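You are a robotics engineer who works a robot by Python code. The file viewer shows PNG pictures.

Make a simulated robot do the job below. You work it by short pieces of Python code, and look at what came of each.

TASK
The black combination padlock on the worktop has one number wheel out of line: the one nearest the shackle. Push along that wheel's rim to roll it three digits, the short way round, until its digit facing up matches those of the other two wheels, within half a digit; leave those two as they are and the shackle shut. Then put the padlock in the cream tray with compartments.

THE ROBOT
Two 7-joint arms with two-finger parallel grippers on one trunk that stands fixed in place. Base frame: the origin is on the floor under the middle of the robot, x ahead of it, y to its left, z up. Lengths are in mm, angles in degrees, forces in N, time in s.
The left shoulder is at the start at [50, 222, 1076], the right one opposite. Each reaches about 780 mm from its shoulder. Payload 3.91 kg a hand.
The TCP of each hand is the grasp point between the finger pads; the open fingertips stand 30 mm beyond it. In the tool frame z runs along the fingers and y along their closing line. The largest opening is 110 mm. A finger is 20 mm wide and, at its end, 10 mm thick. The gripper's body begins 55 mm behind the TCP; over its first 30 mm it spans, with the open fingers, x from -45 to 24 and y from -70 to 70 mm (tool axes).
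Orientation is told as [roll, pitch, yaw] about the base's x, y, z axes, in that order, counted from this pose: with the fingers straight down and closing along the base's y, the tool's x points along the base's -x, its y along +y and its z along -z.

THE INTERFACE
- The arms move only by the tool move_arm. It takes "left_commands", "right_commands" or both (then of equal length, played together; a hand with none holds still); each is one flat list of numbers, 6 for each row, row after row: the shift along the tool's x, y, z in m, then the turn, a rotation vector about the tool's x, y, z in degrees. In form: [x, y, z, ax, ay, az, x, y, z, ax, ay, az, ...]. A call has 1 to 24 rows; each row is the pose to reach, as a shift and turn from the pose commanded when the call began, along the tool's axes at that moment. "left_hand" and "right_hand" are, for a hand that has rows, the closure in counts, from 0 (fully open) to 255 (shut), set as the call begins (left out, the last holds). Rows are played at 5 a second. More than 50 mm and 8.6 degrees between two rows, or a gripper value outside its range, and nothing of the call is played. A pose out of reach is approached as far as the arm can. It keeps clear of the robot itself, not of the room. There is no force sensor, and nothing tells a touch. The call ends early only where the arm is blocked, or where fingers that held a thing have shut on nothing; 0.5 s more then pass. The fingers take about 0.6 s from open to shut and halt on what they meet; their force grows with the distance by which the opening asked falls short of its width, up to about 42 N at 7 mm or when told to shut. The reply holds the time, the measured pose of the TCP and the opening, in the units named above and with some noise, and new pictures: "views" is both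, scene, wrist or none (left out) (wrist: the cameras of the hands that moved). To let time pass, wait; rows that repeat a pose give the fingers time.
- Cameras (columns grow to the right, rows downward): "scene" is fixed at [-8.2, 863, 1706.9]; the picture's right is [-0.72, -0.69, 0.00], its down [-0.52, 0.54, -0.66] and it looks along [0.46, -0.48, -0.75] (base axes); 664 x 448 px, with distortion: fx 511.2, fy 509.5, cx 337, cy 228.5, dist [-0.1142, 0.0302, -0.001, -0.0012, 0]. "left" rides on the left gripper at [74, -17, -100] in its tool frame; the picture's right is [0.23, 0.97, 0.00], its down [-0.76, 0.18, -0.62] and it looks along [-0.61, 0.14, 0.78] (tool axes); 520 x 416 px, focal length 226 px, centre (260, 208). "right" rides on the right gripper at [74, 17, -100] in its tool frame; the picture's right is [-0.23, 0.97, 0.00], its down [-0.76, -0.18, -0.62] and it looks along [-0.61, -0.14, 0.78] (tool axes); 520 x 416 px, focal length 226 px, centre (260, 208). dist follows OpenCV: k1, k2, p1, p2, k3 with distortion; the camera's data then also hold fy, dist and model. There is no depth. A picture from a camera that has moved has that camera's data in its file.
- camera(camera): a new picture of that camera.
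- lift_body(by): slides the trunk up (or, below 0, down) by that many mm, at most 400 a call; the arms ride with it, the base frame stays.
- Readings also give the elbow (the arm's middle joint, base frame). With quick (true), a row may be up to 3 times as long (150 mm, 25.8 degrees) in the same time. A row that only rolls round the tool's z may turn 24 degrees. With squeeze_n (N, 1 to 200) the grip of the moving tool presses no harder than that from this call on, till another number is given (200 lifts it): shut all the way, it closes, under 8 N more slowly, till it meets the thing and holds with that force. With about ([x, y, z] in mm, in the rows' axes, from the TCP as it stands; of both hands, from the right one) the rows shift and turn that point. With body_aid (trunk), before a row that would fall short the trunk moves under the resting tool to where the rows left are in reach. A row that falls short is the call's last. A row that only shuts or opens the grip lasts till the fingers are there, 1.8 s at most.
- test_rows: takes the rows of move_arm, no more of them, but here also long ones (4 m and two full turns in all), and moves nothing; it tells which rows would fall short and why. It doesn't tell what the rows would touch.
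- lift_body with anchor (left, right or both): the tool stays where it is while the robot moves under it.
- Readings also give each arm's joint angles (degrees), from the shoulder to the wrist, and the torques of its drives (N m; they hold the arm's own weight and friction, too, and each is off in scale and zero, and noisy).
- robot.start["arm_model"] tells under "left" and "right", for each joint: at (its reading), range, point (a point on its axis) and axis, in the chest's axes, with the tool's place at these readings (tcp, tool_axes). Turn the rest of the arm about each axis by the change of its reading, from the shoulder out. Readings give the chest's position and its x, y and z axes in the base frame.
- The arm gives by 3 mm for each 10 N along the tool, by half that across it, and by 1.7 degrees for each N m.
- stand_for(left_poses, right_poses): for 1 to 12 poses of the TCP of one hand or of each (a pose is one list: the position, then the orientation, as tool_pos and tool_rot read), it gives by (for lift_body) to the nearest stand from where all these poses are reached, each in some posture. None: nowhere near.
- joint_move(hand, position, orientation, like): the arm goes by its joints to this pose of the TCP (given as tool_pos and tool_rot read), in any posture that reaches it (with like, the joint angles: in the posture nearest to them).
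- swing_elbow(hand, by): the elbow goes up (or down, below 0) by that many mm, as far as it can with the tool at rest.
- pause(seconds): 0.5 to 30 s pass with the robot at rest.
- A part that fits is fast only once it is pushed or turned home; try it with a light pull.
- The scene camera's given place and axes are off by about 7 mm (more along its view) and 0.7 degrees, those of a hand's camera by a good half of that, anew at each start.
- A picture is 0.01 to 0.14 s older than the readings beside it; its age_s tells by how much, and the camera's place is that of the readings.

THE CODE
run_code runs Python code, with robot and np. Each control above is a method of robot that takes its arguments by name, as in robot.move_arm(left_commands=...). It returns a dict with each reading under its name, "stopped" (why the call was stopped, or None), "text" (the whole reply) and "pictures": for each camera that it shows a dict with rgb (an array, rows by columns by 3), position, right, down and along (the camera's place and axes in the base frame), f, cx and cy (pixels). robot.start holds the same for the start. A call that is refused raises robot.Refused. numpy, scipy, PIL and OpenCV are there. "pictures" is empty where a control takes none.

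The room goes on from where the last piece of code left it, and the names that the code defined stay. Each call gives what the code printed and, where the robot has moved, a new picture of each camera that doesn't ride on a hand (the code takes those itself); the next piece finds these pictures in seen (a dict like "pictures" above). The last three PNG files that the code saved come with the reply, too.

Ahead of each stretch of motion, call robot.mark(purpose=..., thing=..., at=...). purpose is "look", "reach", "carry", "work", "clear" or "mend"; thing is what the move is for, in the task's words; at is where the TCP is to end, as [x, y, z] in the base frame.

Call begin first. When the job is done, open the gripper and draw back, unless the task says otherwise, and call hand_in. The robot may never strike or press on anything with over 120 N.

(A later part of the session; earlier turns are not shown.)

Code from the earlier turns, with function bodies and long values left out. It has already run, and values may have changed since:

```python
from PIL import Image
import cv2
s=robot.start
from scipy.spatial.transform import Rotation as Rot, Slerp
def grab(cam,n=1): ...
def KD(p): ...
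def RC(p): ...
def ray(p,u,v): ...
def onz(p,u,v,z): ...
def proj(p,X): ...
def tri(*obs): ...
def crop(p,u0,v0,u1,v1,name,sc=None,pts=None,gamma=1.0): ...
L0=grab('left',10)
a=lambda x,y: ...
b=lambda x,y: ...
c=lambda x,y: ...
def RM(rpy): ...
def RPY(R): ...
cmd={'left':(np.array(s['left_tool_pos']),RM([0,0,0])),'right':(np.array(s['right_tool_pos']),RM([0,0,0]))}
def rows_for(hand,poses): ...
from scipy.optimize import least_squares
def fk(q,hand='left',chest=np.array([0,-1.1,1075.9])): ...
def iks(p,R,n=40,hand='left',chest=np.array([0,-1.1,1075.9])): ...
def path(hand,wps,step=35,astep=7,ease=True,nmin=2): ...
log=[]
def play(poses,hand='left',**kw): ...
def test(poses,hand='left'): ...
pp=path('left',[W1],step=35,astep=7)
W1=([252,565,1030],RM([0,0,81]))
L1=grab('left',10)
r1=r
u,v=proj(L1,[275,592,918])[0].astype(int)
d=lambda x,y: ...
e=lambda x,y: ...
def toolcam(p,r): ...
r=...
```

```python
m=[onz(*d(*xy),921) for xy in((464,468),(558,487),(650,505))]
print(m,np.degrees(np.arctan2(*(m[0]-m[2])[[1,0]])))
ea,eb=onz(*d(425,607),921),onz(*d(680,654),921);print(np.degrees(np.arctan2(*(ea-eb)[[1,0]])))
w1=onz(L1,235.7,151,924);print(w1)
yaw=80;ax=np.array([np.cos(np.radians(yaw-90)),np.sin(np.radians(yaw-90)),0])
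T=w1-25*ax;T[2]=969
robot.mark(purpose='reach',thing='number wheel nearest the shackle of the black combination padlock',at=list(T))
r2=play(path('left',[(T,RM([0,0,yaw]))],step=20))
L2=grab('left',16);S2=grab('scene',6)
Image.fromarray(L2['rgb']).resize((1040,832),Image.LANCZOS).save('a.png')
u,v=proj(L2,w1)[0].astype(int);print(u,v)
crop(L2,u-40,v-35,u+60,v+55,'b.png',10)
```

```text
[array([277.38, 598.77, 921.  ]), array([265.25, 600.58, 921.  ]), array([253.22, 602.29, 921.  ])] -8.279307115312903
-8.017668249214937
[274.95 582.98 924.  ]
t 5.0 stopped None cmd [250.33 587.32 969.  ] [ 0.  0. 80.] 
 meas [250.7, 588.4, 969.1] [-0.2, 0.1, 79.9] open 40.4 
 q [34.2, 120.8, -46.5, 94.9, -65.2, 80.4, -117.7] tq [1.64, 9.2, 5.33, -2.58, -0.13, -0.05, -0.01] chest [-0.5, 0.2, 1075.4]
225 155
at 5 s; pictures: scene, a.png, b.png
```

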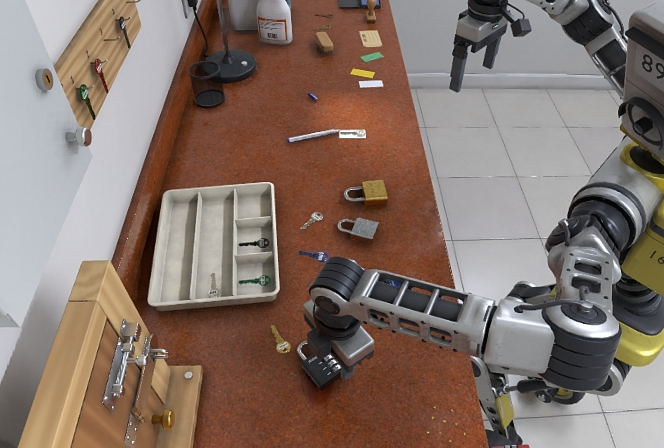

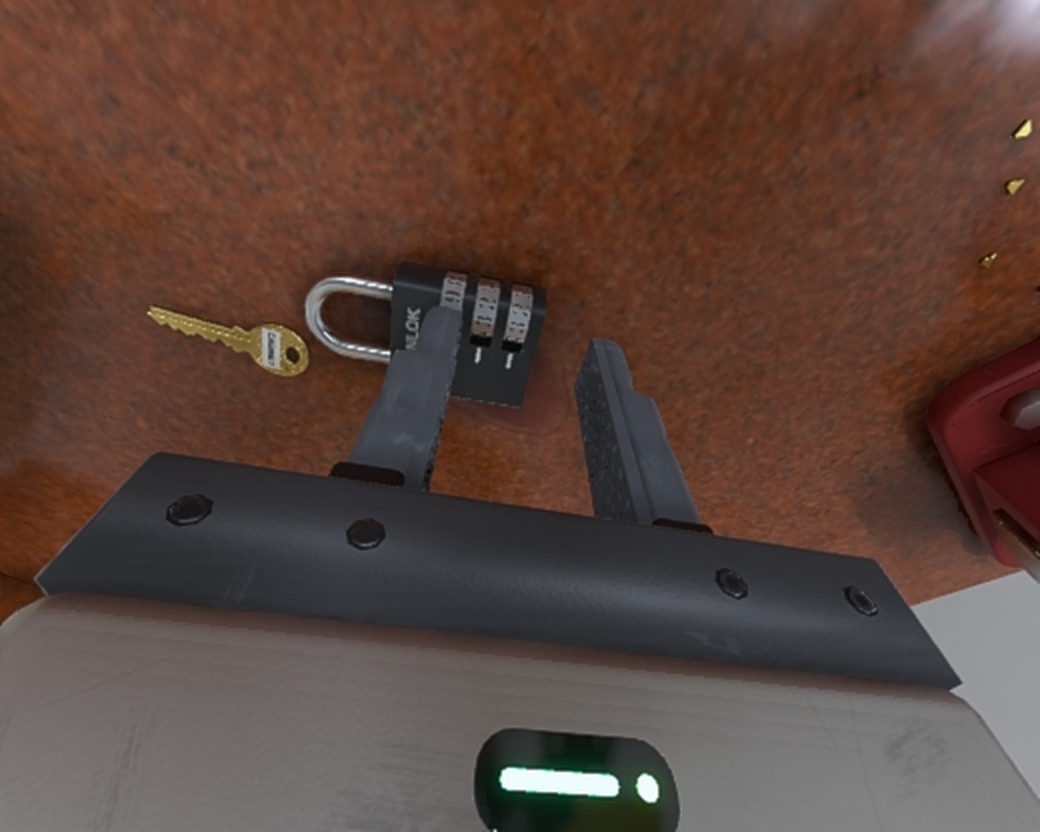

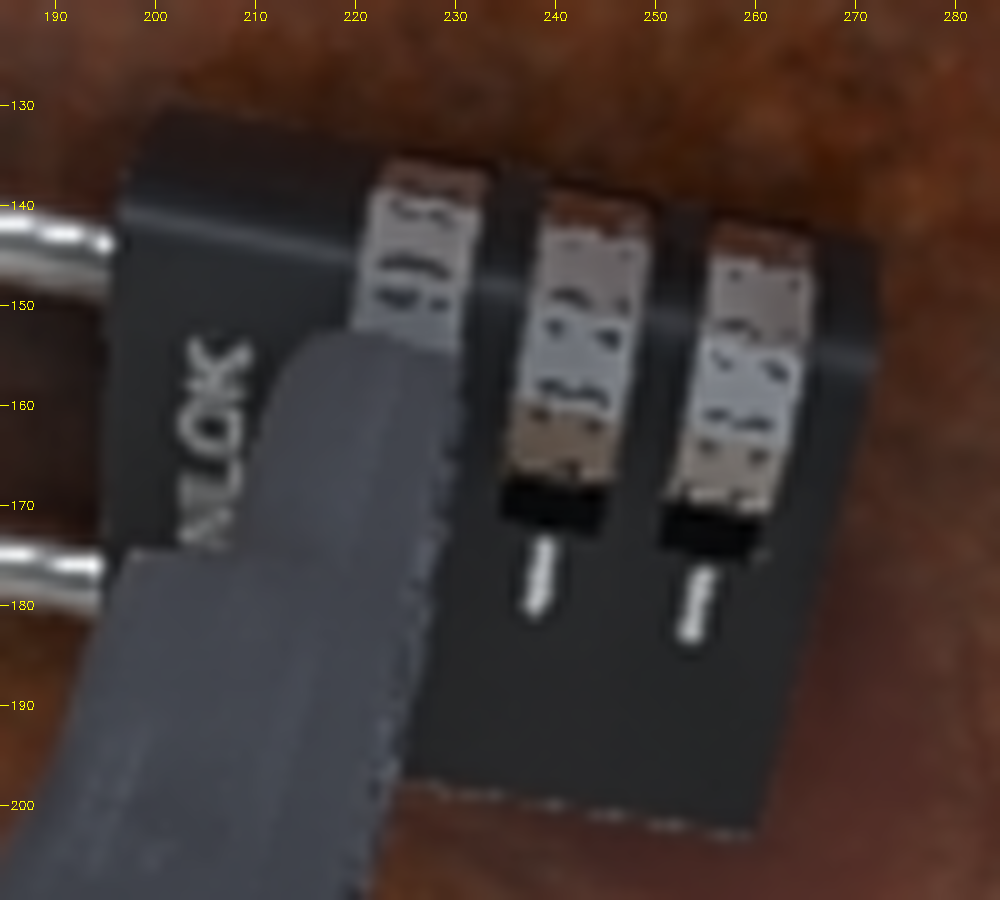

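```python
f2=lambda x,y:(L2,185+x/10-.5,120+y/10-.5)
g2=lambda x,y:(L2,x/2-.5,y/2-.5)
print('mark2',tri(d(558,487),f2(541,577)),tri(d(558,487),f2(541,577),b(1158,174)))
print('mark3',tri(d(650,505),f2(697,605)))
print('c3',tri(d(680,654),f2(752,838)))
print('keytip',tri(e(240,297),g2(148,313)),'label',tri(e(332,327),g2(271,346)))
def ortho(p,x0,x1,y0,y1,z,res=.5):
    xs=np.arange(x0,x1,res);ys=np.arange(y0,y1,res);X,Y=np.meshgrid(xs,ys)
    uv=proj(p,np.c_[X.ravel(),Y.ravel(),np.full(X.size,z)]).astype(np.float32)
    return cv2.remap(p['rgb'],uv[:,0].reshape(X.shape),uv[:,1].reshape(X.shape),cv2.INTER_CUBIC)
def hp(im):
    g=im.astype(np.float32)[...,0];return cv2.GaussianBlur(g,(0,0),1.5)-cv2.GaussianBlur(g,(0,0),8)
def matches(pa,pb,cs,z=903,h=18,sr=9):
    out=[]
    for x,y in cs:
        ok=True
        for p in(pa,pb):
            uv=proj(p,[[x+i*(h+sr),y+j*(h+sr),z] for i in(-1,1) for j in(-1,1)])
            if uv.min()<0 or uv[:,0].max()>p['rgb'].shape[1] or uv[:,1].max()>p['rgb'].shape[0]: ok=False
        if not ok: continue
        A=hp(ortho(pa,x-h,x+h,y-h,y+h,z));B=hp(ortho(pb,x-h-sr,x+h+sr,y-h-sr,y+h+sr,z))
        C=cv2.matchTemplate(B,A,cv2.TM_CCOEFF_NORMED);j,i=np.unravel_index(C.argmax(),C.shape)
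        if C.max()<.5 or min(i,j)==0 or max(i,j)==C.shape[0]-1: continue
        di=.5*(C[j,i-1]-C[j,i+1])/(C[j,i-1]-2*C[j,i]+C[j,i+1]);dj=.5*(C[j-1,i]-C[j+1,i])/(C[j-1,i]-2*C[j,i]+C[j+1,i])
        out.append((proj(pa,[x,y,z])[0],proj(pb,[x+(i+di)*.5-sr,y+(j+dj)*.5-sr,z])[0],C.max()))
    return out
cs=[(x,y) for x in range(140,400,35) for y in range(480,700,35) if not(215<x<345 and y>555)]
M12=matches(L1,L2,cs);M01=matches(L0,L1,cs)
for pa,pb,M in((L1,L2,M12),(L0,L1,M01)):
    for ua,ub,cc in M: print(tri((pa,*ua),(pb,*ub)),round(cc,2))
    print()
```

```text
mark2 (array([264.6, 592.4, 936.4]), [0.1, 0.1]) (array([264.7, 602.3, 920.3]), [1.3, 1.2, 2.2])
mark3 (array([253.6, 592.1, 939.6]), [0.1, 0.1])
c3 (array([248.3, 619.3, 929.8]), [0.3, 0.3])
keytip (array([400.5, 599.2, 903. ]), [0.6, 0.6]) label (array([353.6, 611.1, 905.7]), [0.1, 0.1])
(array([137.5, 551.6, 898.4]), [0.4, 0.4]) 0.98
(array([138.2, 587. , 899.5]), [0.4, 0.4]) 0.98
(array([139.2, 621.5, 901.2]), [0.4, 0.4]) 0.97
(array([140.1, 655.3, 903. ]), [0.3, 0.3]) 0.79
(array([172.4, 552.1, 896.3]), [0.3, 0.3]) 0.97
(array([173.5, 587.2, 898.8]), [0.4, 0.4]) 0.97
(array([175. , 620.7, 902.5]), [0.4, 0.4]) 0.81
(array([207.1, 553.8, 889.7]), [0.2, 0.2]) 0.98
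(array([209.2, 587.1, 898.9]), [0.4, 0.4]) 0.89
(array([198.4, 708.6, 829.8]), [3.5, 3.5]) 0.76
(array([202.5, 739.6, 846.3]), [4.2, 4.2]) 0.8
(array([244. , 556.1, 880.5]), [0.2, 0.2]) 0.94
(array([280.7, 551.6, 898.4]), [0.4, 0.4]) 0.84
(array([315.6, 550.9, 901.1]), [0.4, 0.4]) 0.9
(array([350.7, 550.8, 901.6]), [0.4, 0.4]) 0.98
(array([346.1, 581.5, 912.5]), [0.5, 0.5]) 0.76
(array([348.2, 617.8, 907.3]), [0.3, 0.3]) 0.89
(array([348.9, 653.2, 905.5]), [0.1, 0.1]) 0.69
(array([384. , 584.4, 904.8]), [0.2, 0.2]) 0.77
(array([383.3, 618.5, 905.9]), [0.2, 0.2]) 0.71
(array([384.6, 654.7, 903.7]), [0.2, 0.2]) 0.98

(array([141.2, 515.2, 900.3]), [1.8, 1.8]) 0.91
(array([141. , 550.6, 899.9]), [1.7, 1.7]) 0.93
(array([140.8, 586.3, 899.2]), [1.6, 1.6]) 0.9
(array([140.7, 622. , 898.7]), [1.5, 1.5]) 0.93
(array([140.5, 658.2, 897.7]), [1.4, 1.4]) 0.76
(array([176.5, 515.2, 900.4]), [1.8, 1.8]) 0.92
(array([176.4, 550.6, 899.9]), [1.8, 1.8]) 0.92
(array([176.3, 586.4, 899. ]), [1.7, 1.7]) 0.89
(array([176.1, 621.9, 898.6]), [1.7, 1.7]) 0.69
(array([211.8, 515.1, 900.8]), [1.8, 1.8]) 0.89
(array([211.8, 550.6, 900.2]), [1.9, 1.9]) 0.89
(array([211.7, 586.2, 899.3]), [1.9, 1.9]) 0.88
(array([211.5, 695.7, 895.6]), [1.5, 1.5]) 0.52
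(array([246.9, 514.9, 901.6]), [1.9, 1.9]) 0.88
(array([247. , 550.2, 901.1]), [1.9, 1.9]) 0.76
(array([281.9, 514.8, 902.4]), [1.8, 1.8]) 0.86
(array([281.7, 549.4, 902.7]), [1.8, 1.8]) 0.71
(array([316.2, 514.2, 904. ]), [1.6, 1.6]) 0.87
(array([316. , 548.7, 904.5]), [1.6, 1.6]) 0.85
(array([349.8, 547.8, 906.4]), [1.4, 1.4]) 0.71
(array([346.8, 578.6, 911.2]), [0.8, 0.8]) 0.7
(array([347.1, 612.3, 911.9]), [1.4, 1.4]) 0.74
(array([347.5, 646.7, 911.6]), [1.7, 1.7]) 0.73
(array([383.5, 582.5, 906.5]), [0.4, 0.4]) 0.75
(array([380.4, 612.5, 911.9]), [0.5, 0.5]) 0.76
(array([378.1, 642.2, 916.9]), [1.0, 1.0]) 0.85
(array([372.5, 666. , 926.7]), [1.1, 1.1]) 0.84
at 5 s; pictures: none, as the robot has not moved
```

```python
yaw=81.7
def axes(yaw): return np.array([np.cos(np.radians(yaw-90)),np.sin(np.radians(yaw-90)),0]),np.array([np.cos(np.radians(yaw)),np.sin(np.radians(yaw)),0])
ax,fw=axes(yaw)
T=w1-25*ax+100*fw;T[2]=957
pp=path('left',[(T,RM([0,-40,yaw]))],step=25,astep=6)
test(pp)
robot.mark(purpose='look',thing='digits on the number wheels of the padlock',at=list(T))
r3=play(pp)
L3=grab('left',16);S3=grab('scene',6)
Image.fromarray(L3['rgb']).resize((1040,832),Image.LANCZOS).save('a.png')
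u,v=proj(L3,w1)[0].astype(int);print(u,v)
crop(L3,u-50,v-60,u+110,v+80,'b.png',7)
```

```text
9 every row is in reach
t 7.2 stopped None cmd [264.65 685.54 957.  ] [  0.  -40.   81.7] 
 meas [264.2, 684.1, 958.3] [0.1, -40.1, 81.7] open 40.4 
 q [25.0, 123.7, -51.5, 103.0, -108.0, 56.0, -89.8] tq [2.07, 11.13, 4.72, -2.55, -0.62, -0.08, 0.06] chest [-0.5, 0.2, 1075.4]
245 -184
at 7 s; pictures: scene, a.png, b.png
```

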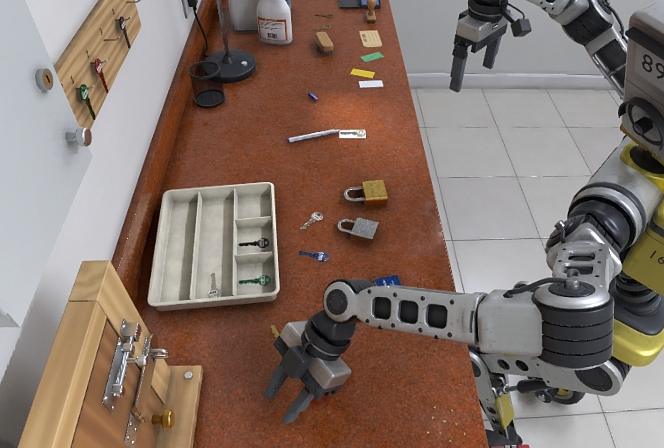

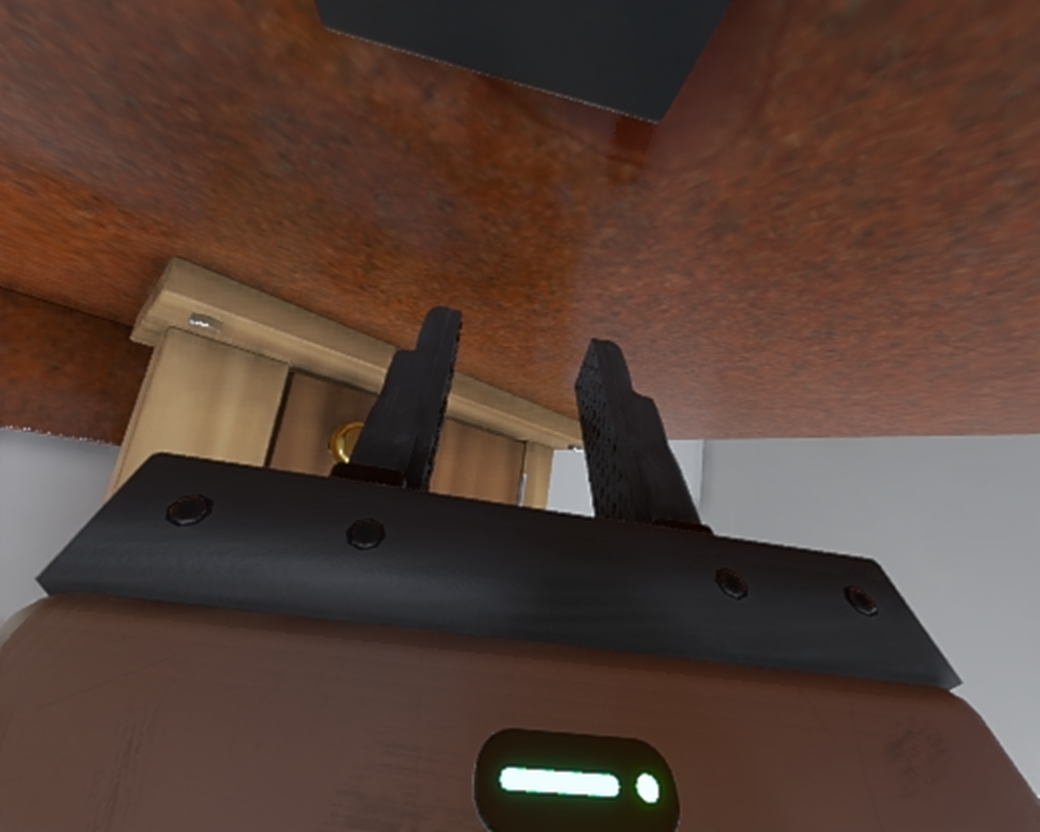

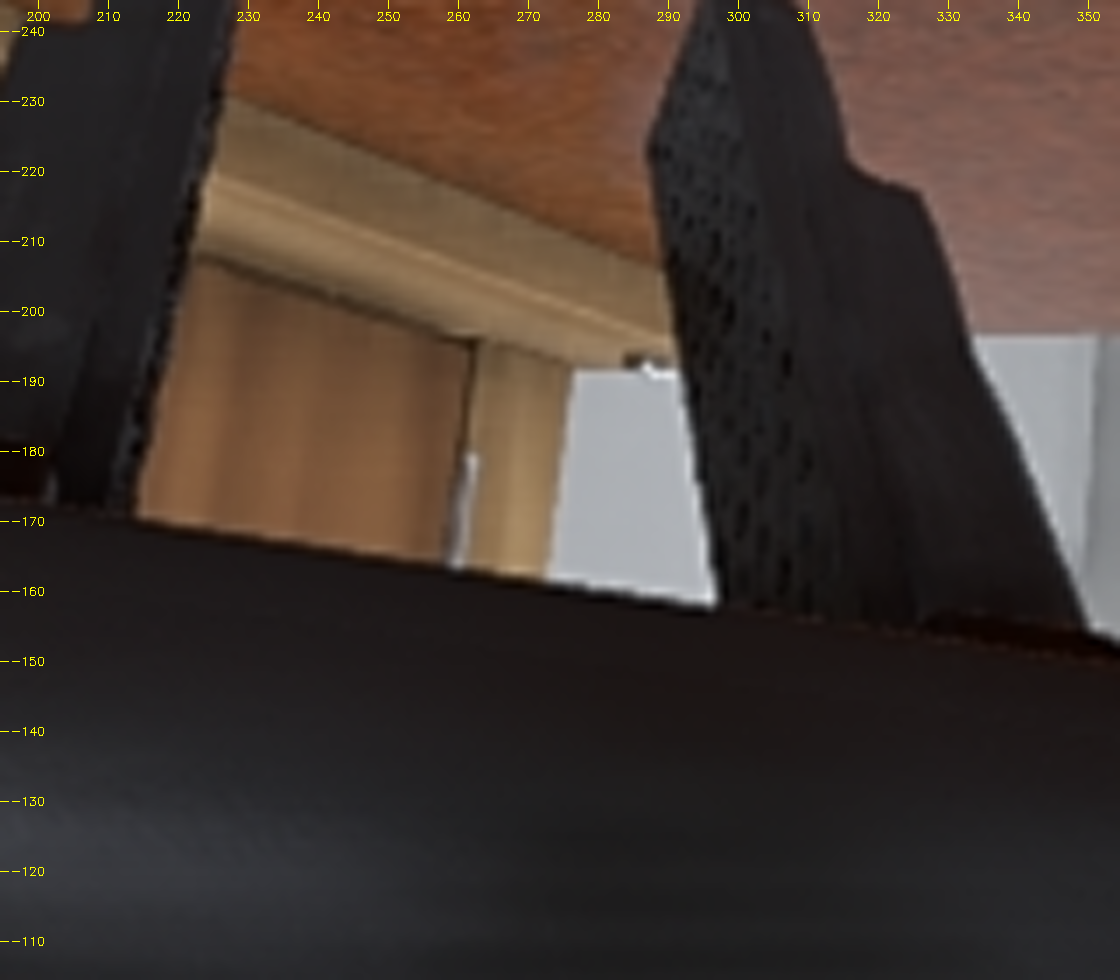

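```python
CT=toolcam(L0,s)[1]
def campred(T,R):
    M=CT@R.T;return dict(position=T+R@np.array([74,-17,-100.]),right=M[0],down=M[1],along=M[2],f=225.5,cx=260.,cy=208.)
R=RM([0,-32,yaw]);T=w1-R@np.array([56,-25,-8.]);print(T,(T-w1)@fw)
print(proj(campred(T,R),[w1,w1-25*ax,w1-12*fw-[0,0,12],w1+35*fw]), [T+R@np.array([x,-25,30]) for x in(10,-10)])
robot.mark(purpose='look',thing='digits on the number wheels of the padlock',at=list(T))
r4=play(path('left',[(T,R)],step=25,astep=6))
L4=grab('left',16);S4=grab('scene',6)
Image.fromarray(L4['rgb']).resize((1040,832),Image.LANCZOS).save('a.png')
u,v=proj(L4,w1)[0].astype(int);print(u,v)
crop(L4,u-60,max(v-60,0),u+110,v+80,'b.png',7)
```

```text
[257.68 637.78 946.89] 51.73004749862548
[[227.29  84.25]
 [292.93 101.29]
 [235.66  27.5 ]
 [223.18 141.32]] [array([283.49, 641.51, 916.15]), array([285.94, 658.29, 926.75])]
t 8.4 stopped None cmd [257.68 637.78 946.89] [  0.  -32.   81.7] 
 meas [257.3, 637.4, 946.8] [0.0, -32.2, 81.7] open 40.4 
 q [26.9, 125.9, -51.1, 109.3, -99.8, 58.6, -90.9] tq [2.25, 9.35, 4.73, -2.54, -0.56, -0.1, 0.05] chest [-0.5, 0.2, 1075.4]
228 80
at 8 s; pictures: scene, a.png, b.png
```

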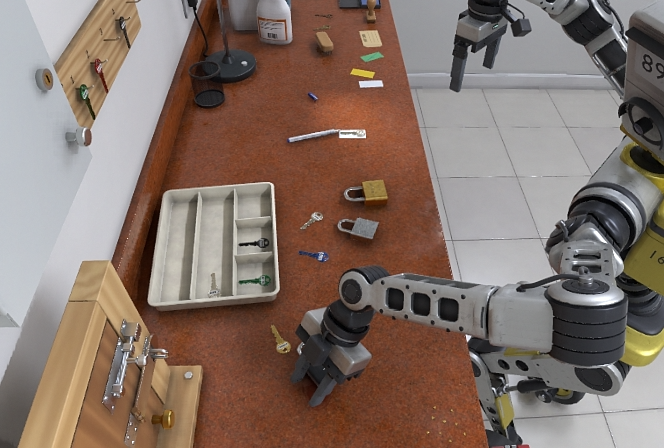

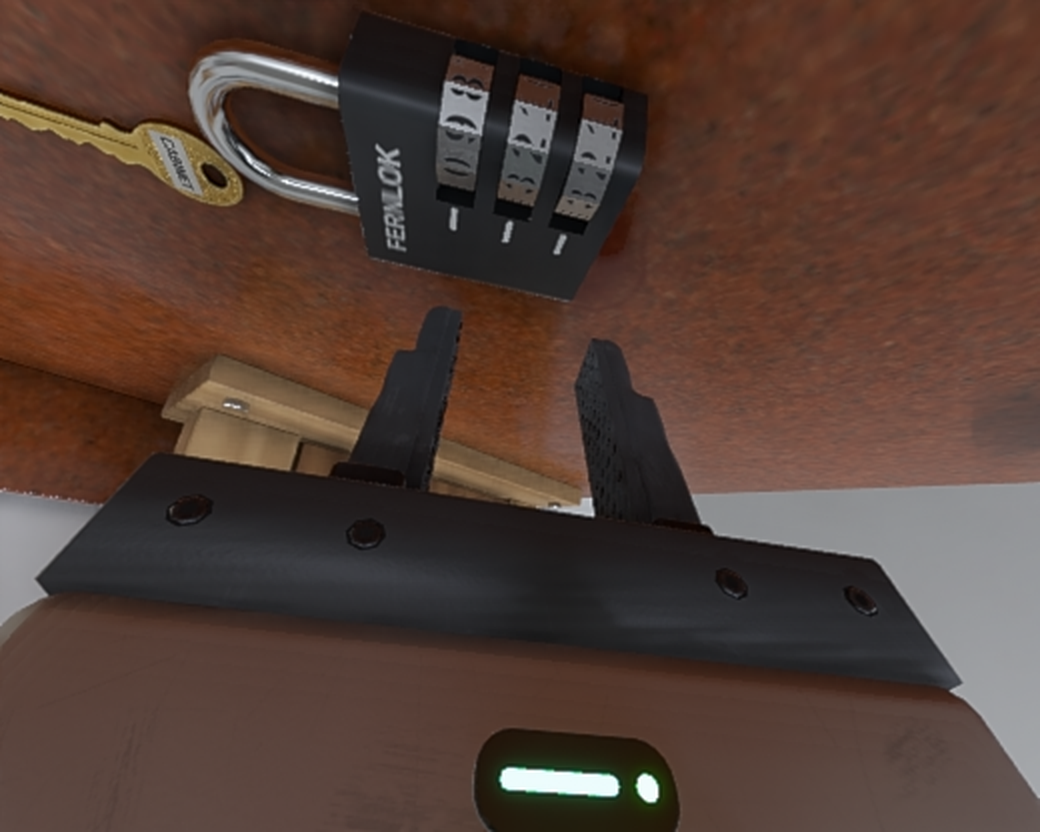

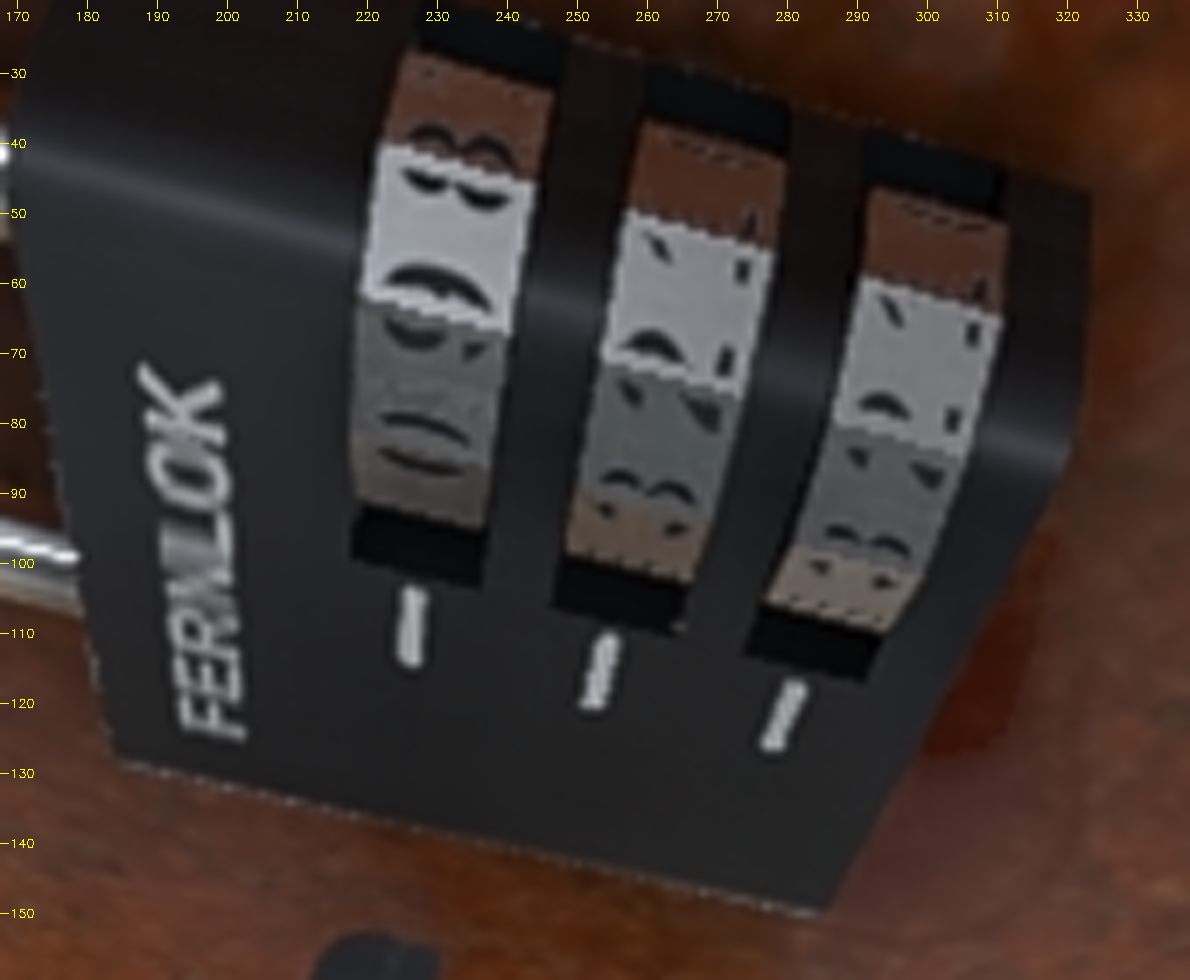

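```python
h4=lambda x,y:(168+x/7-.5,20+y/7-.5)
h2=lambda x,y:(185+x/10-.5,120+y/10-.5)
wobs=[]
D4={0:{108:((405,53),(555,93)),72:((378,144),(536,182)),36:((360,297),(511,334)),-36:((357,504),(485,531))},
1:{108:((645,121),(787,160)),72:((625,210),(775,250)),36:((601,360),(742,395)),0:((573,487),(711,516)),-36:((565,553),(692,582))},
2:{108:((872,187),(1008,224)),72:((860,277),(1002,316)),36:((831,421),(966,455)),0:((793,540),(923,568)),-36:((764,602),(886,632))}}
D2={0:{108:((385,157),(490,175)),72:((371,187),(481,208)),36:((358,268),(470,288))},
1:{108:((548,190),(652,208)),72:((540,222),(648,241)),36:((526,302),(638,322)),0:((511,400),(620,418)),-36:((505,472),(612,490))},
2:{108:((714,225),(812,243)),72:((708,255),(813,275)),36:((695,335),(802,355)),0:((680,428),(785,447)),-36:((666,498),(768,517))}}
views=[L0,L1,L2,L3,L4]
for vi,D,h in((4,D4,h4),(2,D2,h2)):
    for k in D:
        for an,(l,rr) in D[k].items():
            wobs+=[(vi,k,an,1,h(*l)),(vi,k,an,-1,h(*rr))]
pts={'m1':[(0,b(1135,200)[1:]),(1,d(464,468)[1:]),(4,h4(413,627))],
'm2':[(0,b(1158,174)[1:]),(1,d(558,487)[1:]),(2,h2(541,577)),(4,h4(601,671))],
'm3':[(0,b(1183,147)[1:]),(1,d(650,505)[1:]),(2,h2(697,605)),(4,h4(785,715))],
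'c3':[(0,b(1238,145)[1:]),(1,d(680,654)[1:]),(2,h2(752,838)),(3,(329.5,61)),(4,h4(822,914))],
'c1':[(3,(161.5,13.5)),(4,h4(113,761)),(0,b(1140,252)[1:])],
'keyhole':[(1,(172.2,164.8)),(2,(146.3,177)),(4,(106.8,87))]}
cs2=[(x,y) for x in range(150,230,20) for y in range(590,720,25)]+[(340,660),(340,690),(370,670)]
M14=[m for m in matches(L1,L4,cs2,z=900,h=14,sr=8) if m[2]>.7];print(len(M14))
tm=[(1,2,m) for m in M12 if m[2]>.88]+[(0,1,m) for m in M01 if m[2]>.855]+[(1,4,m) for m in M14]
C0=np.array([74,-17,-100.])
U,_,Vt=np.linalg.svd(CT);CTn=U@Vt
nom=np.array([[.23,.97,0],[-.76,.18,-.62],[-.61,.14,.78]]);print(CTn.round(4).tolist())
def toolof(p):
    U,_,Vt=np.linalg.svd(RC(p));R=(U@Vt).T@CTn;return p['position']-R@C0,R
def corr(p,c,dv=np.zeros(6)):
    t,R=toolof(p);t=t+dv[:3];R=Rot.from_rotvec(dv[3:],degrees=True).as_matrix()@R
    M=Rot.from_rotvec(c[3:6],degrees=True).as_matrix()@CTn@R.T
    q=dict(p);q.update(position=t+R@(C0+c[:3]),right=M[0],down=M[1],along=M[2]);return q
def pj(p,X):
    c=(np.array(X)-p['position'])@RC(p).T;return c[...,:2]/c[...,2:]*p['f']+np.array([p['cx'],p['cy']])
def oz(p,uv,z):
    dd=RC(p).T@np.array([(uv[0]-p['cx'])/p['f'],(uv[1]-p['cy'])/p['f'],1]);return p['position']+dd*(z-p['position'][2])/dd[2]
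def wpt(g,k,an,side):
    a_,f_=axes(g[3]);return g[:3]+a_*(-k*g[6]+side*g[5]/2)+g[4]*(np.cos(np.radians(an))*np.array([0,0,1])-np.sin(np.radians(an))*f_)
fobs=[(109.7,-1,10,(172.0,143.0)),(109.7,-1,-10,(172.8,171)),(109.7,1,10,(346,179)),(109.7,1,-10,(334,202)),(40.4,-1,10,(230.5,155.2)),(40.4,1,10,(295.7,168.5)),(40.4,1,-10,(286.8,193))]
names=list(pts)
def res(x):
    c=x[:6];g=x[6:13];zt=x[13];dl=x[14];dv=x[15:45].reshape(5,6);P=x[45:].reshape(-1,3)
    V=[corr(p,c,dv[i]) for i,p in enumerate(views)];o=[c[:3]/3,c[3:]/.4,(dv/np.array([.4]*3+[.12]*3)).ravel(),[dl/2]]
    for vi,k,an,sd,uv in wobs:o.append((pj(V[vi],wpt(g,k,an,sd))-uv)/(.6 if an in(0,36,72) else 2))
    for n,X in zip(names,P):
        for vi,uv in pts[n]:o.append((pj(V[vi],X)-uv)/(.7 if n[0]!='c' else 2.5))
    for i,j,m in tm:o.append((pj(V[i],oz(V[j],m[1],zt))-m[0])/.6)
    t,R=toolof(L0);V0=corr(L0,c)
    for op,sy,xx,uv in fobs:o.append((pj(V0,t+R@np.array([xx,sy*(op/2+dl),30]))-uv)/1.)
    return np.concatenate(o)
x0=np.r_[np.zeros(6),275,583,911,81.7,13,8,12,900,1,np.zeros(30),np.ravel([tri(*[(views[i],*uv) for i,uv in pts[n]])[0] for n in names])]
sol=least_squares(res,x0,loss='soft_l1');x=sol.x
sd=np.sqrt(np.diag(np.linalg.inv(sol.jac.T@sol.jac)))
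print('rms',np.sqrt(np.mean(sol.fun**2)),'cam',x[:6],sd[:6],'\nlock',x[6:13],sd[6:13],'table',x[13],sd[13],'dl',x[14]);print(x[15:45].reshape(5,6))
cc=x[:6];G=x[6:13].copy();ZT=x[13];ax,fw=axes(G[3])
for n,X in zip(names,x[45:].reshape(-1,3)):print(n,X,(X-G[:3])@ax,(X-G[:3])@fw)
print(sol.fun[-14:])
print([toolof(p)[0] for p in views],[RPY(toolof(p)[1]) for p in views])
V4=corr(L4,cc,x[39:45])
crop(L4,160,0,340,160,'b.png',6,pts=[pj(V4,wpt(G,k,an,sd_)) for k in range(3) for an in range(-36,145,36) for sd_ in(1,-1)],gamma=.6)
```

```text
3
[[0.2293, 0.9733, 0.0005], [-0.7624, 0.1799, -0.6216], [-0.6051, 0.1422, 0.7833]]
rms 0.3486028148720388 cam [-0.33  0.01  0.71  0.18  0.24 -0.22] [0.65 0.5  0.91 0.19 0.15 0.17] 
lock [275.65 584.02 914.08  81.59  10.49   7.48  11.93] [0.48 0.88 1.32 0.37 0.17 0.14 0.17] table 899.8856440154335 0.937752513162778 dl 1.1720637277119557
[[-0.01 -0.05 -0.   -0.02  0.01  0.01]
 [-0.01  0.37  0.07  0.05 -0.02  0.01]
 [-0.21  0.05 -0.21 -0.01 -0.01  0.01]
 [ 0.01  0.02  0.02 -0.   -0.    0.  ]
 [ 0.23 -0.44  0.11 -0.01  0.06 -0.01]]
m1 [277.98 599.47 922.18] 0.04674474352933758 15.626169343586602
m2 [266.17 601.44 921.93] -11.918990386558232 15.847729663932343
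m3 [254.2  603.39 921.8 ] -24.046692740914814 16.02203744800592
c3 [248.63 625.91 920.67] -32.85356656461123 37.484843381179
c1 [301.41 617.06 921.72] 20.65775117372164 36.453855252908255
keyhole [348.3  617.48 901.36] 66.97778700746102 43.72850551698527
[ 0.52 -0.6   0.09  0.28 -0.13 -0.17 -0.81  0.21 -0.24 -0.66  0.53 -0.1   0.2   0.3 ]
[array([ 212.9 ,  265.67, 1228.73]), array([ 252.44,  564.08, 1030.47]), array([250.28, 587.44, 971.61]), array([264.79, 684.42, 958.24]), array([257.96, 637.91, 948.69])] [array([-0. , -0.1, -0.1]), array([-0.24, -0.11, 80.92]), array([-0.18,  0.03, 79.79]), array([  0.3 , -40.1 ,  81.48]), array([  0.06, -32.28,  81.63])]
at 8 s; pictures: b.png
```

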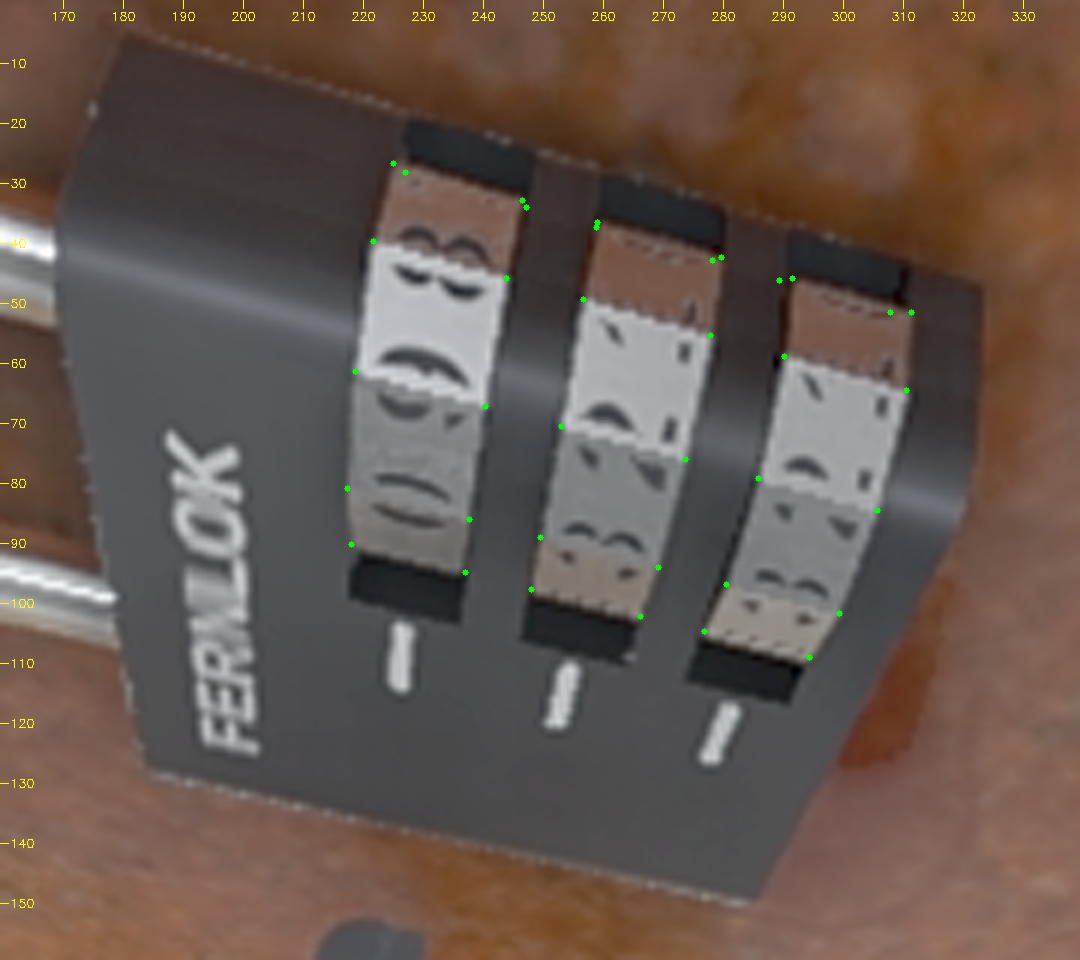

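```python
print([robot.camera(camera='left')['pictures']['left']['position'] for i in range(4)])
up=np.array([0,0,1.])
def contact(th,xf,press,G=G,yf=-24.):
    """th: tilt toward the wheel-side edge, xf: contact place on the fingertip flat, press: mm into the rim"""
    a_,f_=axes(G[3]);R=RM([0,-th,G[3]]);n=np.cos(np.radians(th))*up-np.sin(np.radians(th))*f_
    return G[:3]+n*(G[4]-press)-R@np.array([xf,yf,30]),R
def tippose(dfw,z,th):
    R=RM([0,-th,G[3]]);P=G[:3]+fw*dfw;P[2]=z;return P-R@np.array([8,-24,30]),R
def lockc(X): X=np.array(X)-G[:3];return np.array([X@ax,X@fw,X[2]+G[2]])
pp=[tippose(57,923,30),tippose(48,933,26),tippose(33,939,20),tippose(17,940,13),tippose(6,938,7),tippose(0,933,3.5),contact(3,8,-4),contact(3,8,-1),contact(3,8,1)]
for p,R in [cmd['left']]+pp: print(p,lockc(p+R@[10,-24,30]),lockc(p+R@[-10,-24,30]))
test(pp+[contact(19,-8,2)])
```

```text
[array([258. , 520.7, 993.7]), array([258. , 520.7, 993.7]), array([258. , 520.7, 993.7]), array([258. , 520.7, 993.7])]
[257.68 637.78 946.89] [ -1.65  58.02 916.15] [ -1.68  74.98 926.75]
[259.06 635.93 952.98] [ -0.    55.27 922.  ] [ -0.    72.59 932.  ]
[258.05 629.12 963.47] [  0.    46.2  932.12] [  0.    64.18 940.89]
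[256.33 617.46 969.93] [ -0.    31.12 938.32] [  0.    49.91 945.16]
[254.54 605.38 971.03] [ -0.    15.05 939.55] [ -0.    34.54 944.05]
[253.41 597.7  968.75] [  0.     4.01 937.76] [  0.    23.87 940.19]
[252.8  593.62 963.43] [  0.    -2.   932.88] [  0.    17.97 934.1 ]
[252.73 593.13 958.94] [  0.    -2.76 928.45] [ -0.    17.22 929.5 ]
[252.75 593.28 955.94] [  0.    -2.6  925.46] [ -0.    17.37 926.51]
[252.77 593.39 953.94] [ -0.    -2.49 923.46] [ -0.    17.48 924.51]
10 every row is in reach
at 8 s; pictures: scene
```

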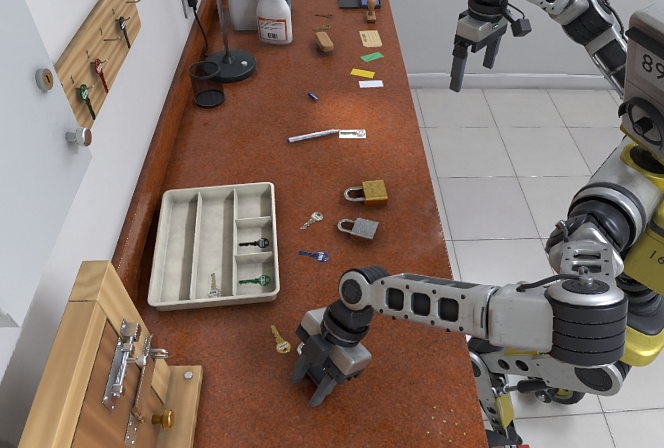

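```python
robot.mark(purpose='reach',thing='rim of the number wheel nearest the shackle',at=list(pp[-1][0]))
r5=play(pp)
L5=grab('left',16)
def show(L,name='b.png'):
    V=corr(L,cc);t,R=toolof(L);print('camtool',t,RPY(R),'tip',lockc(t+R@[10,-24,30]))
    P=[pj(V,wpt(G,k,an,sd_)) for k in range(3) for an in range(-36,109,36) for sd_ in(1,-1)]+[pj(V,X) for X in x[45:].reshape(-1,3)]
    u,v=pj(V,G[:3]).astype(int);print('crop origin',u-45,v-35)
    crop(L,u-45,v-35,u+65,v+70,name,10,pts=P,gamma=.7)
    crop(L,u-45,v-35,u+65,v+70,'a.png',10,gamma=.7)
show(L5)
```

```text
t 10.5 stopped None cmd [252.77 593.39 953.94] [ 0.   -3.   81.59] 
 meas [252.9, 593.8, 954.9] [-0.2, -3.0, 81.5] open 40.4 
 q [32.4, 121.1, -47.9, 96.6, -67.7, 75.5, -114.6] tq [1.69, 9.33, 5.53, -2.63, -0.14, 0.05, 0.05] chest [-0.5, 0.2, 1075.4]
camtool [252.78 594.09 955.75] [-0.13 -3.2  81.35] tip [ -0.06  -1.79 925.3 ]
crop origin 182 112
at 11 s; pictures: scene, b.png, a.png
```

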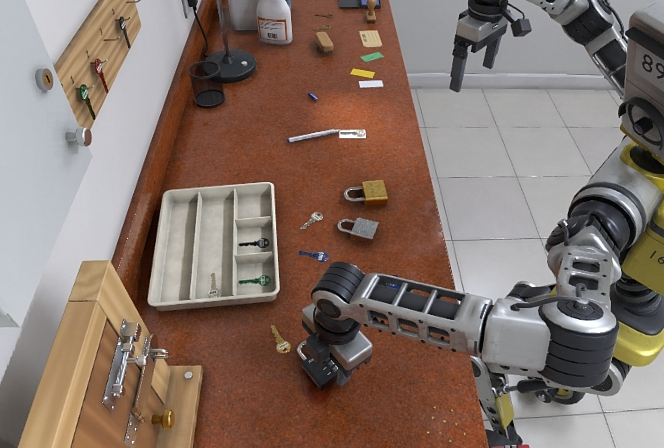

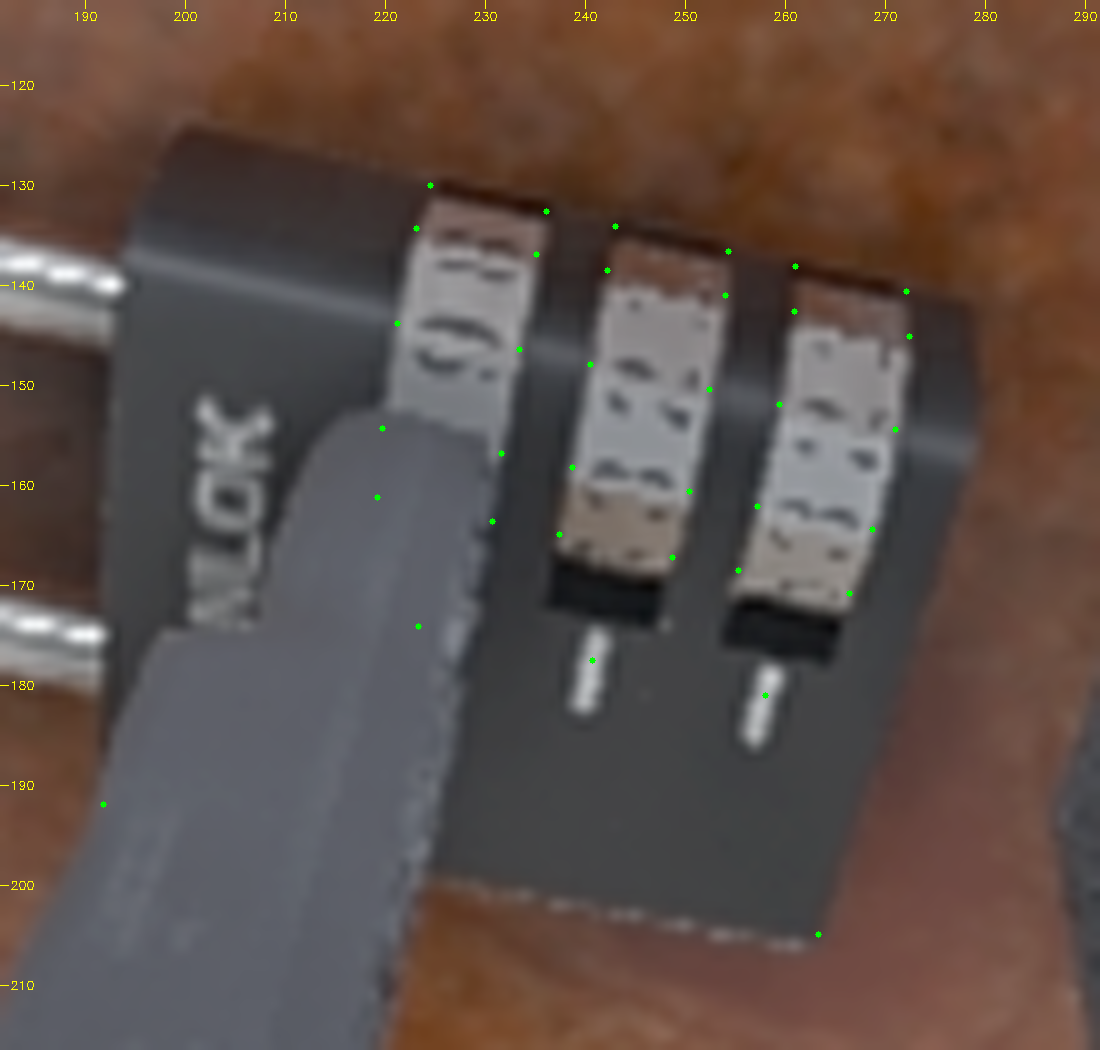

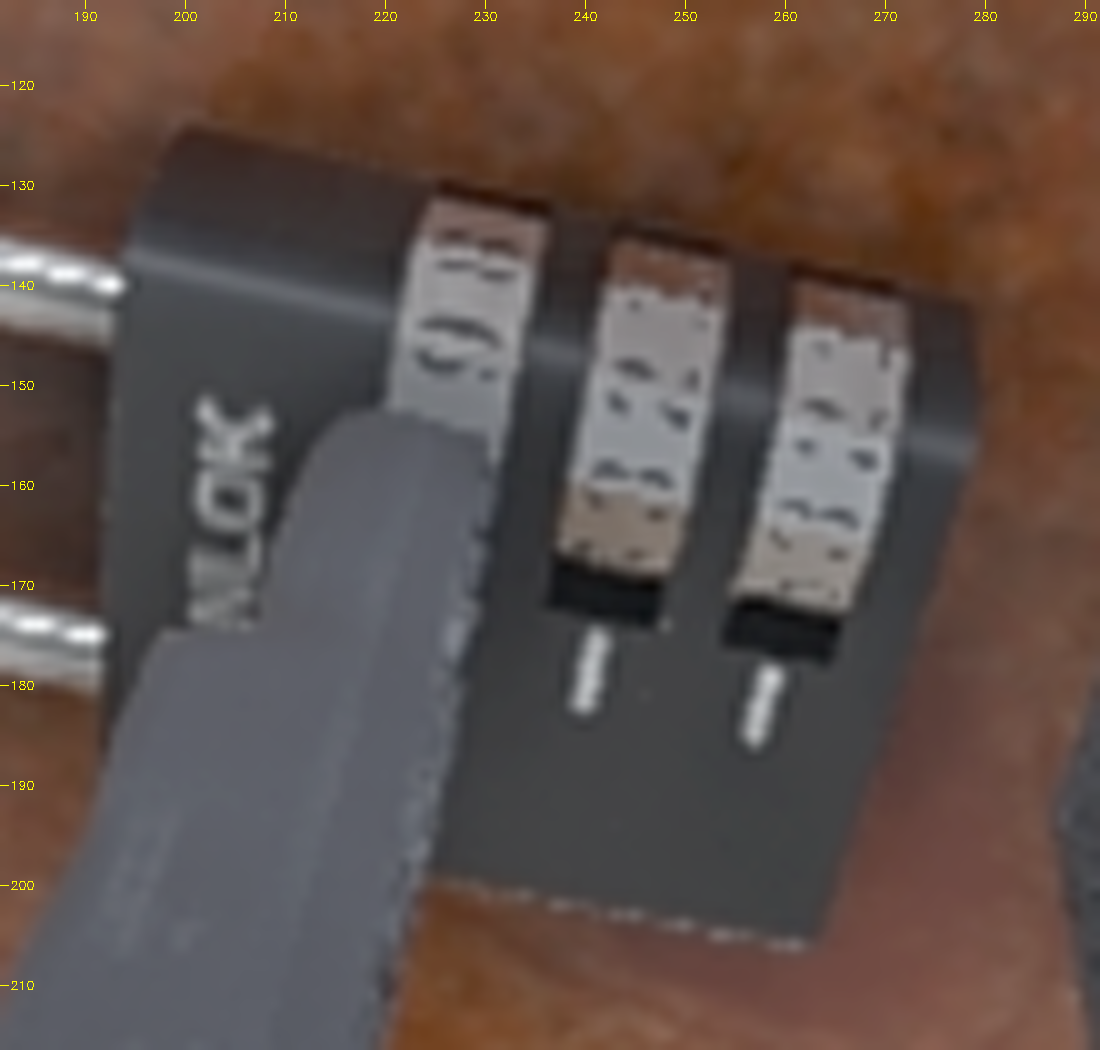

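```python
pp=[contact(3,8,2.3),contact(3,8,3.5)]
robot.mark(purpose='work',thing='number wheel nearest the shackle',at=list(pp[-1][0]))
r6=play(pp)
L6=grab('left',16);show(L6)
def jac(q):
    p0=fk(q)[0];return np.array([(fk(np.array(q)+np.eye(7)[i]*.01)[0]-p0)/np.radians(.01)/1000 for i in range(7)])
print('torque per N upward',-jac(r6['left_joint angles'])[:,2],'per N fw',-jac(r6['left_joint angles'])@fw)
```

```text
t 11.1 stopped None cmd [252.79 593.52 951.45] [ 0.   -3.   81.59] 
 meas [252.9, 594.0, 954.5] [-0.3, -3.1, 81.6] open 39.8 
 q [32.5, 121.0, -48.1, 96.7, -67.8, 75.2, -114.6] tq [1.46, 7.85, 3.54, -1.44, -0.14, -0.12, 0.01] chest [-0.7, -0.2, 1075.5]
camtool [252.46 594.32 955.07] [-0.32 -3.26 81.6 ] tip [ -0.28  -1.49 924.69]
crop origin 182 112
torque per N upward [-0.2  -0.31 -0.28  0.13  0.01  0.01  0.  ] per N fw [-0.02 -0.18  0.02  0.31  0.17  0.08  0.  ]
at 11 s; pictures: scene, b.png, a.png
```

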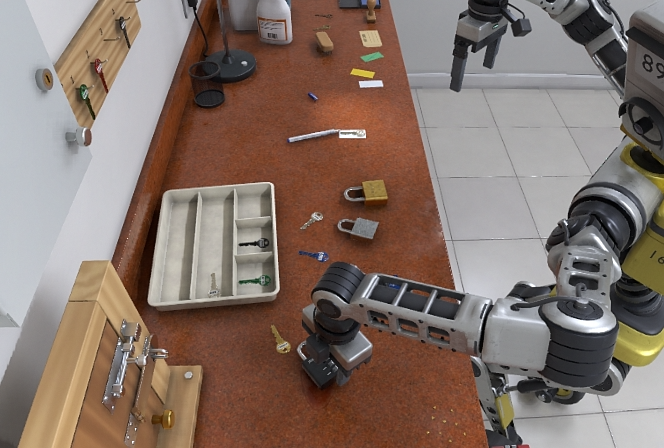

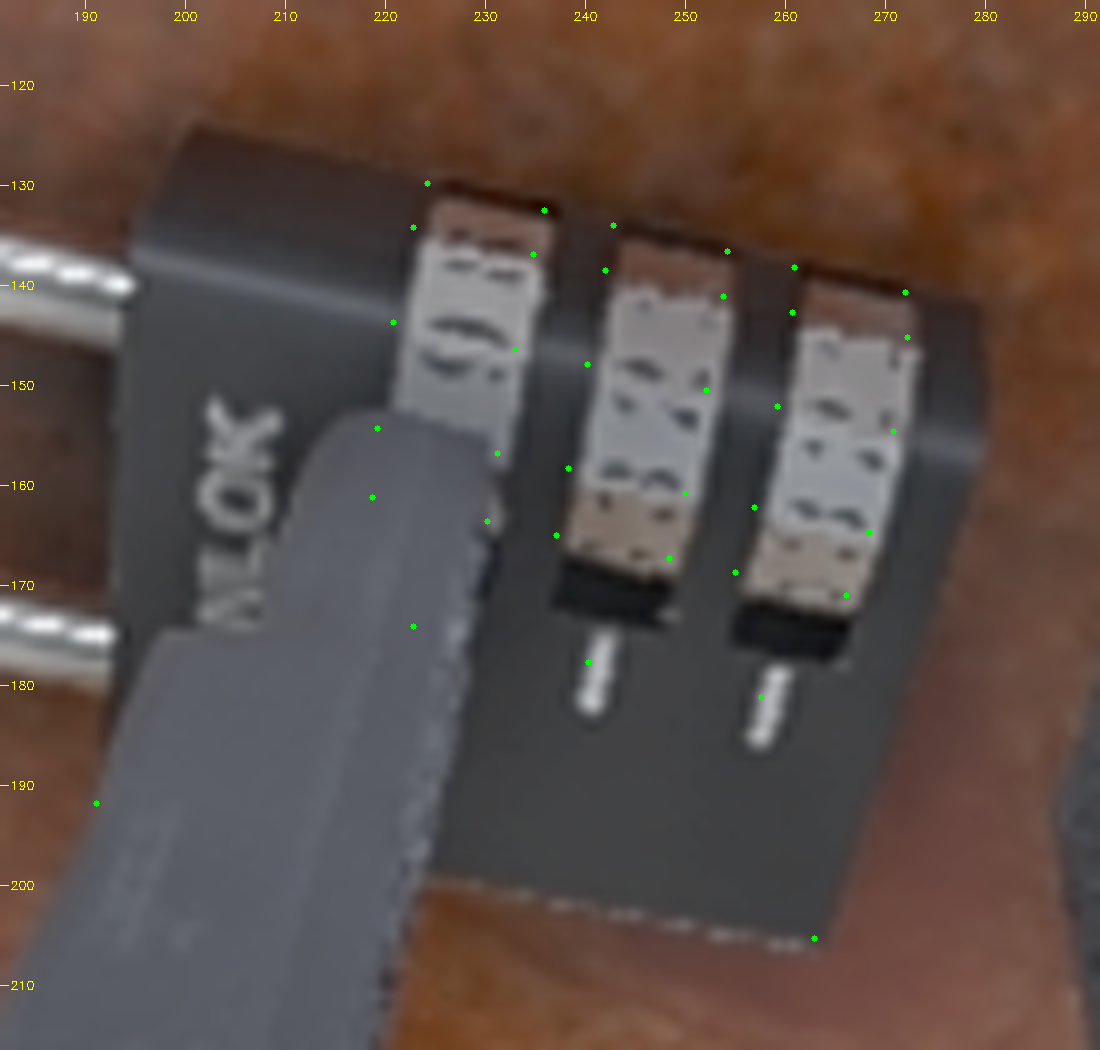

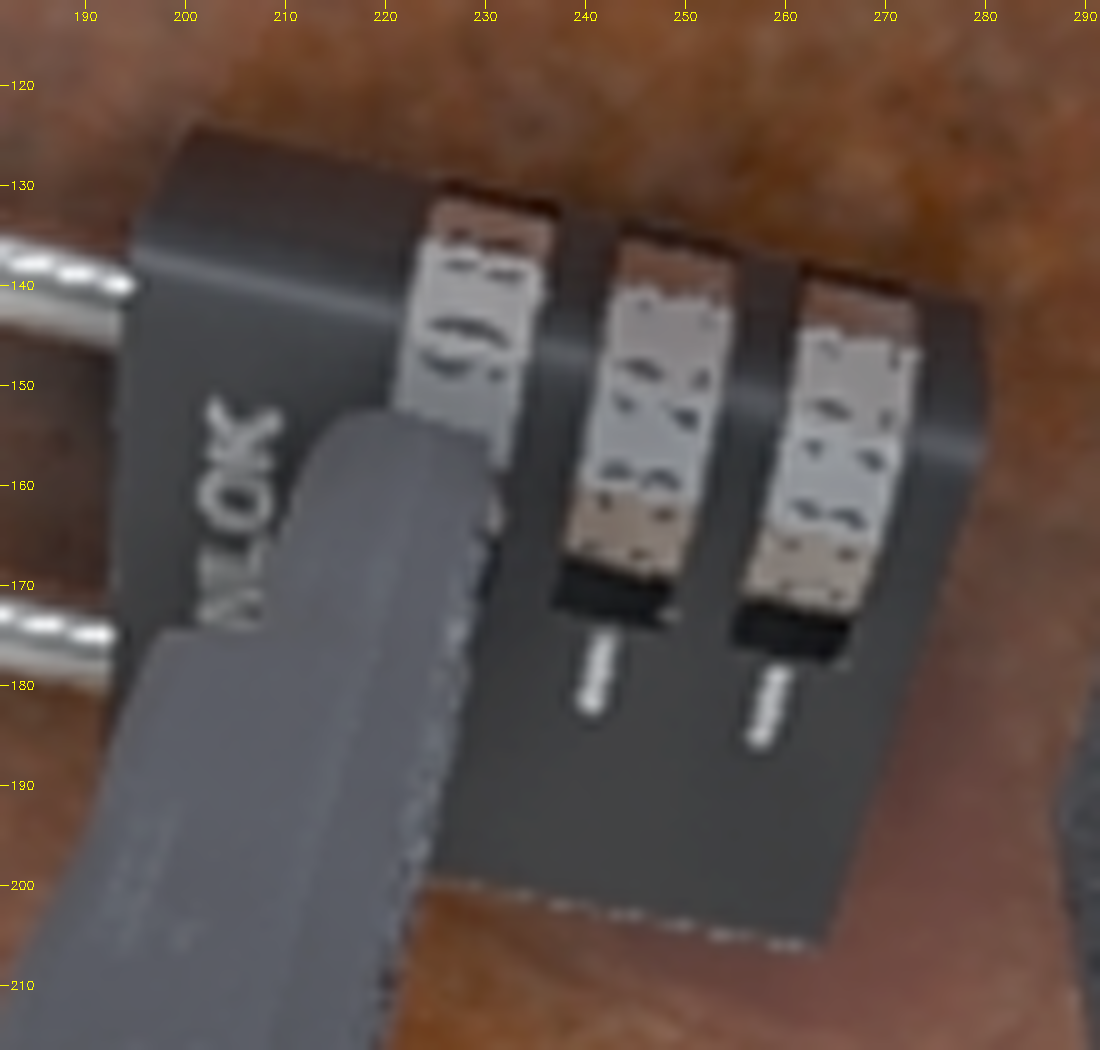

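```python
def roll(n,press=3.5):
    th=3+19*n/3;return contact(th,8-np.radians(36*n-(th-3))*G[4],press)
pp=[roll(n) for n in(.15,.35,.57,.8,1.0)]
robot.mark(purpose='work',thing='number wheel nearest the shackle',at=list(pp[-1][0]))
r7=play(pp)
L7=grab('left',16);show(L7)
```

```text
t 12.4 stopped None cmd [251.4  584.1  951.01] [ 0.   -9.33 81.59] 
 meas [251.4, 583.5, 953.4] [-0.5, -9.3, 81.6] open 40.2 
 q [32.5, 124.5, -48.9, 104.2, -72.9, 69.9, -108.3] tq [0.43, 8.46, 3.55, -2.13, -0.42, -0.06, 0.05] chest [-0.8, -0.3, 1075.4]
camtool [251.31 585.56 955.38] [-0.48 -9.39 81.38] tip [ -0.07  -7.12 924.35]
crop origin 182 118
at 12 s; pictures: scene, b.png, a.png
```

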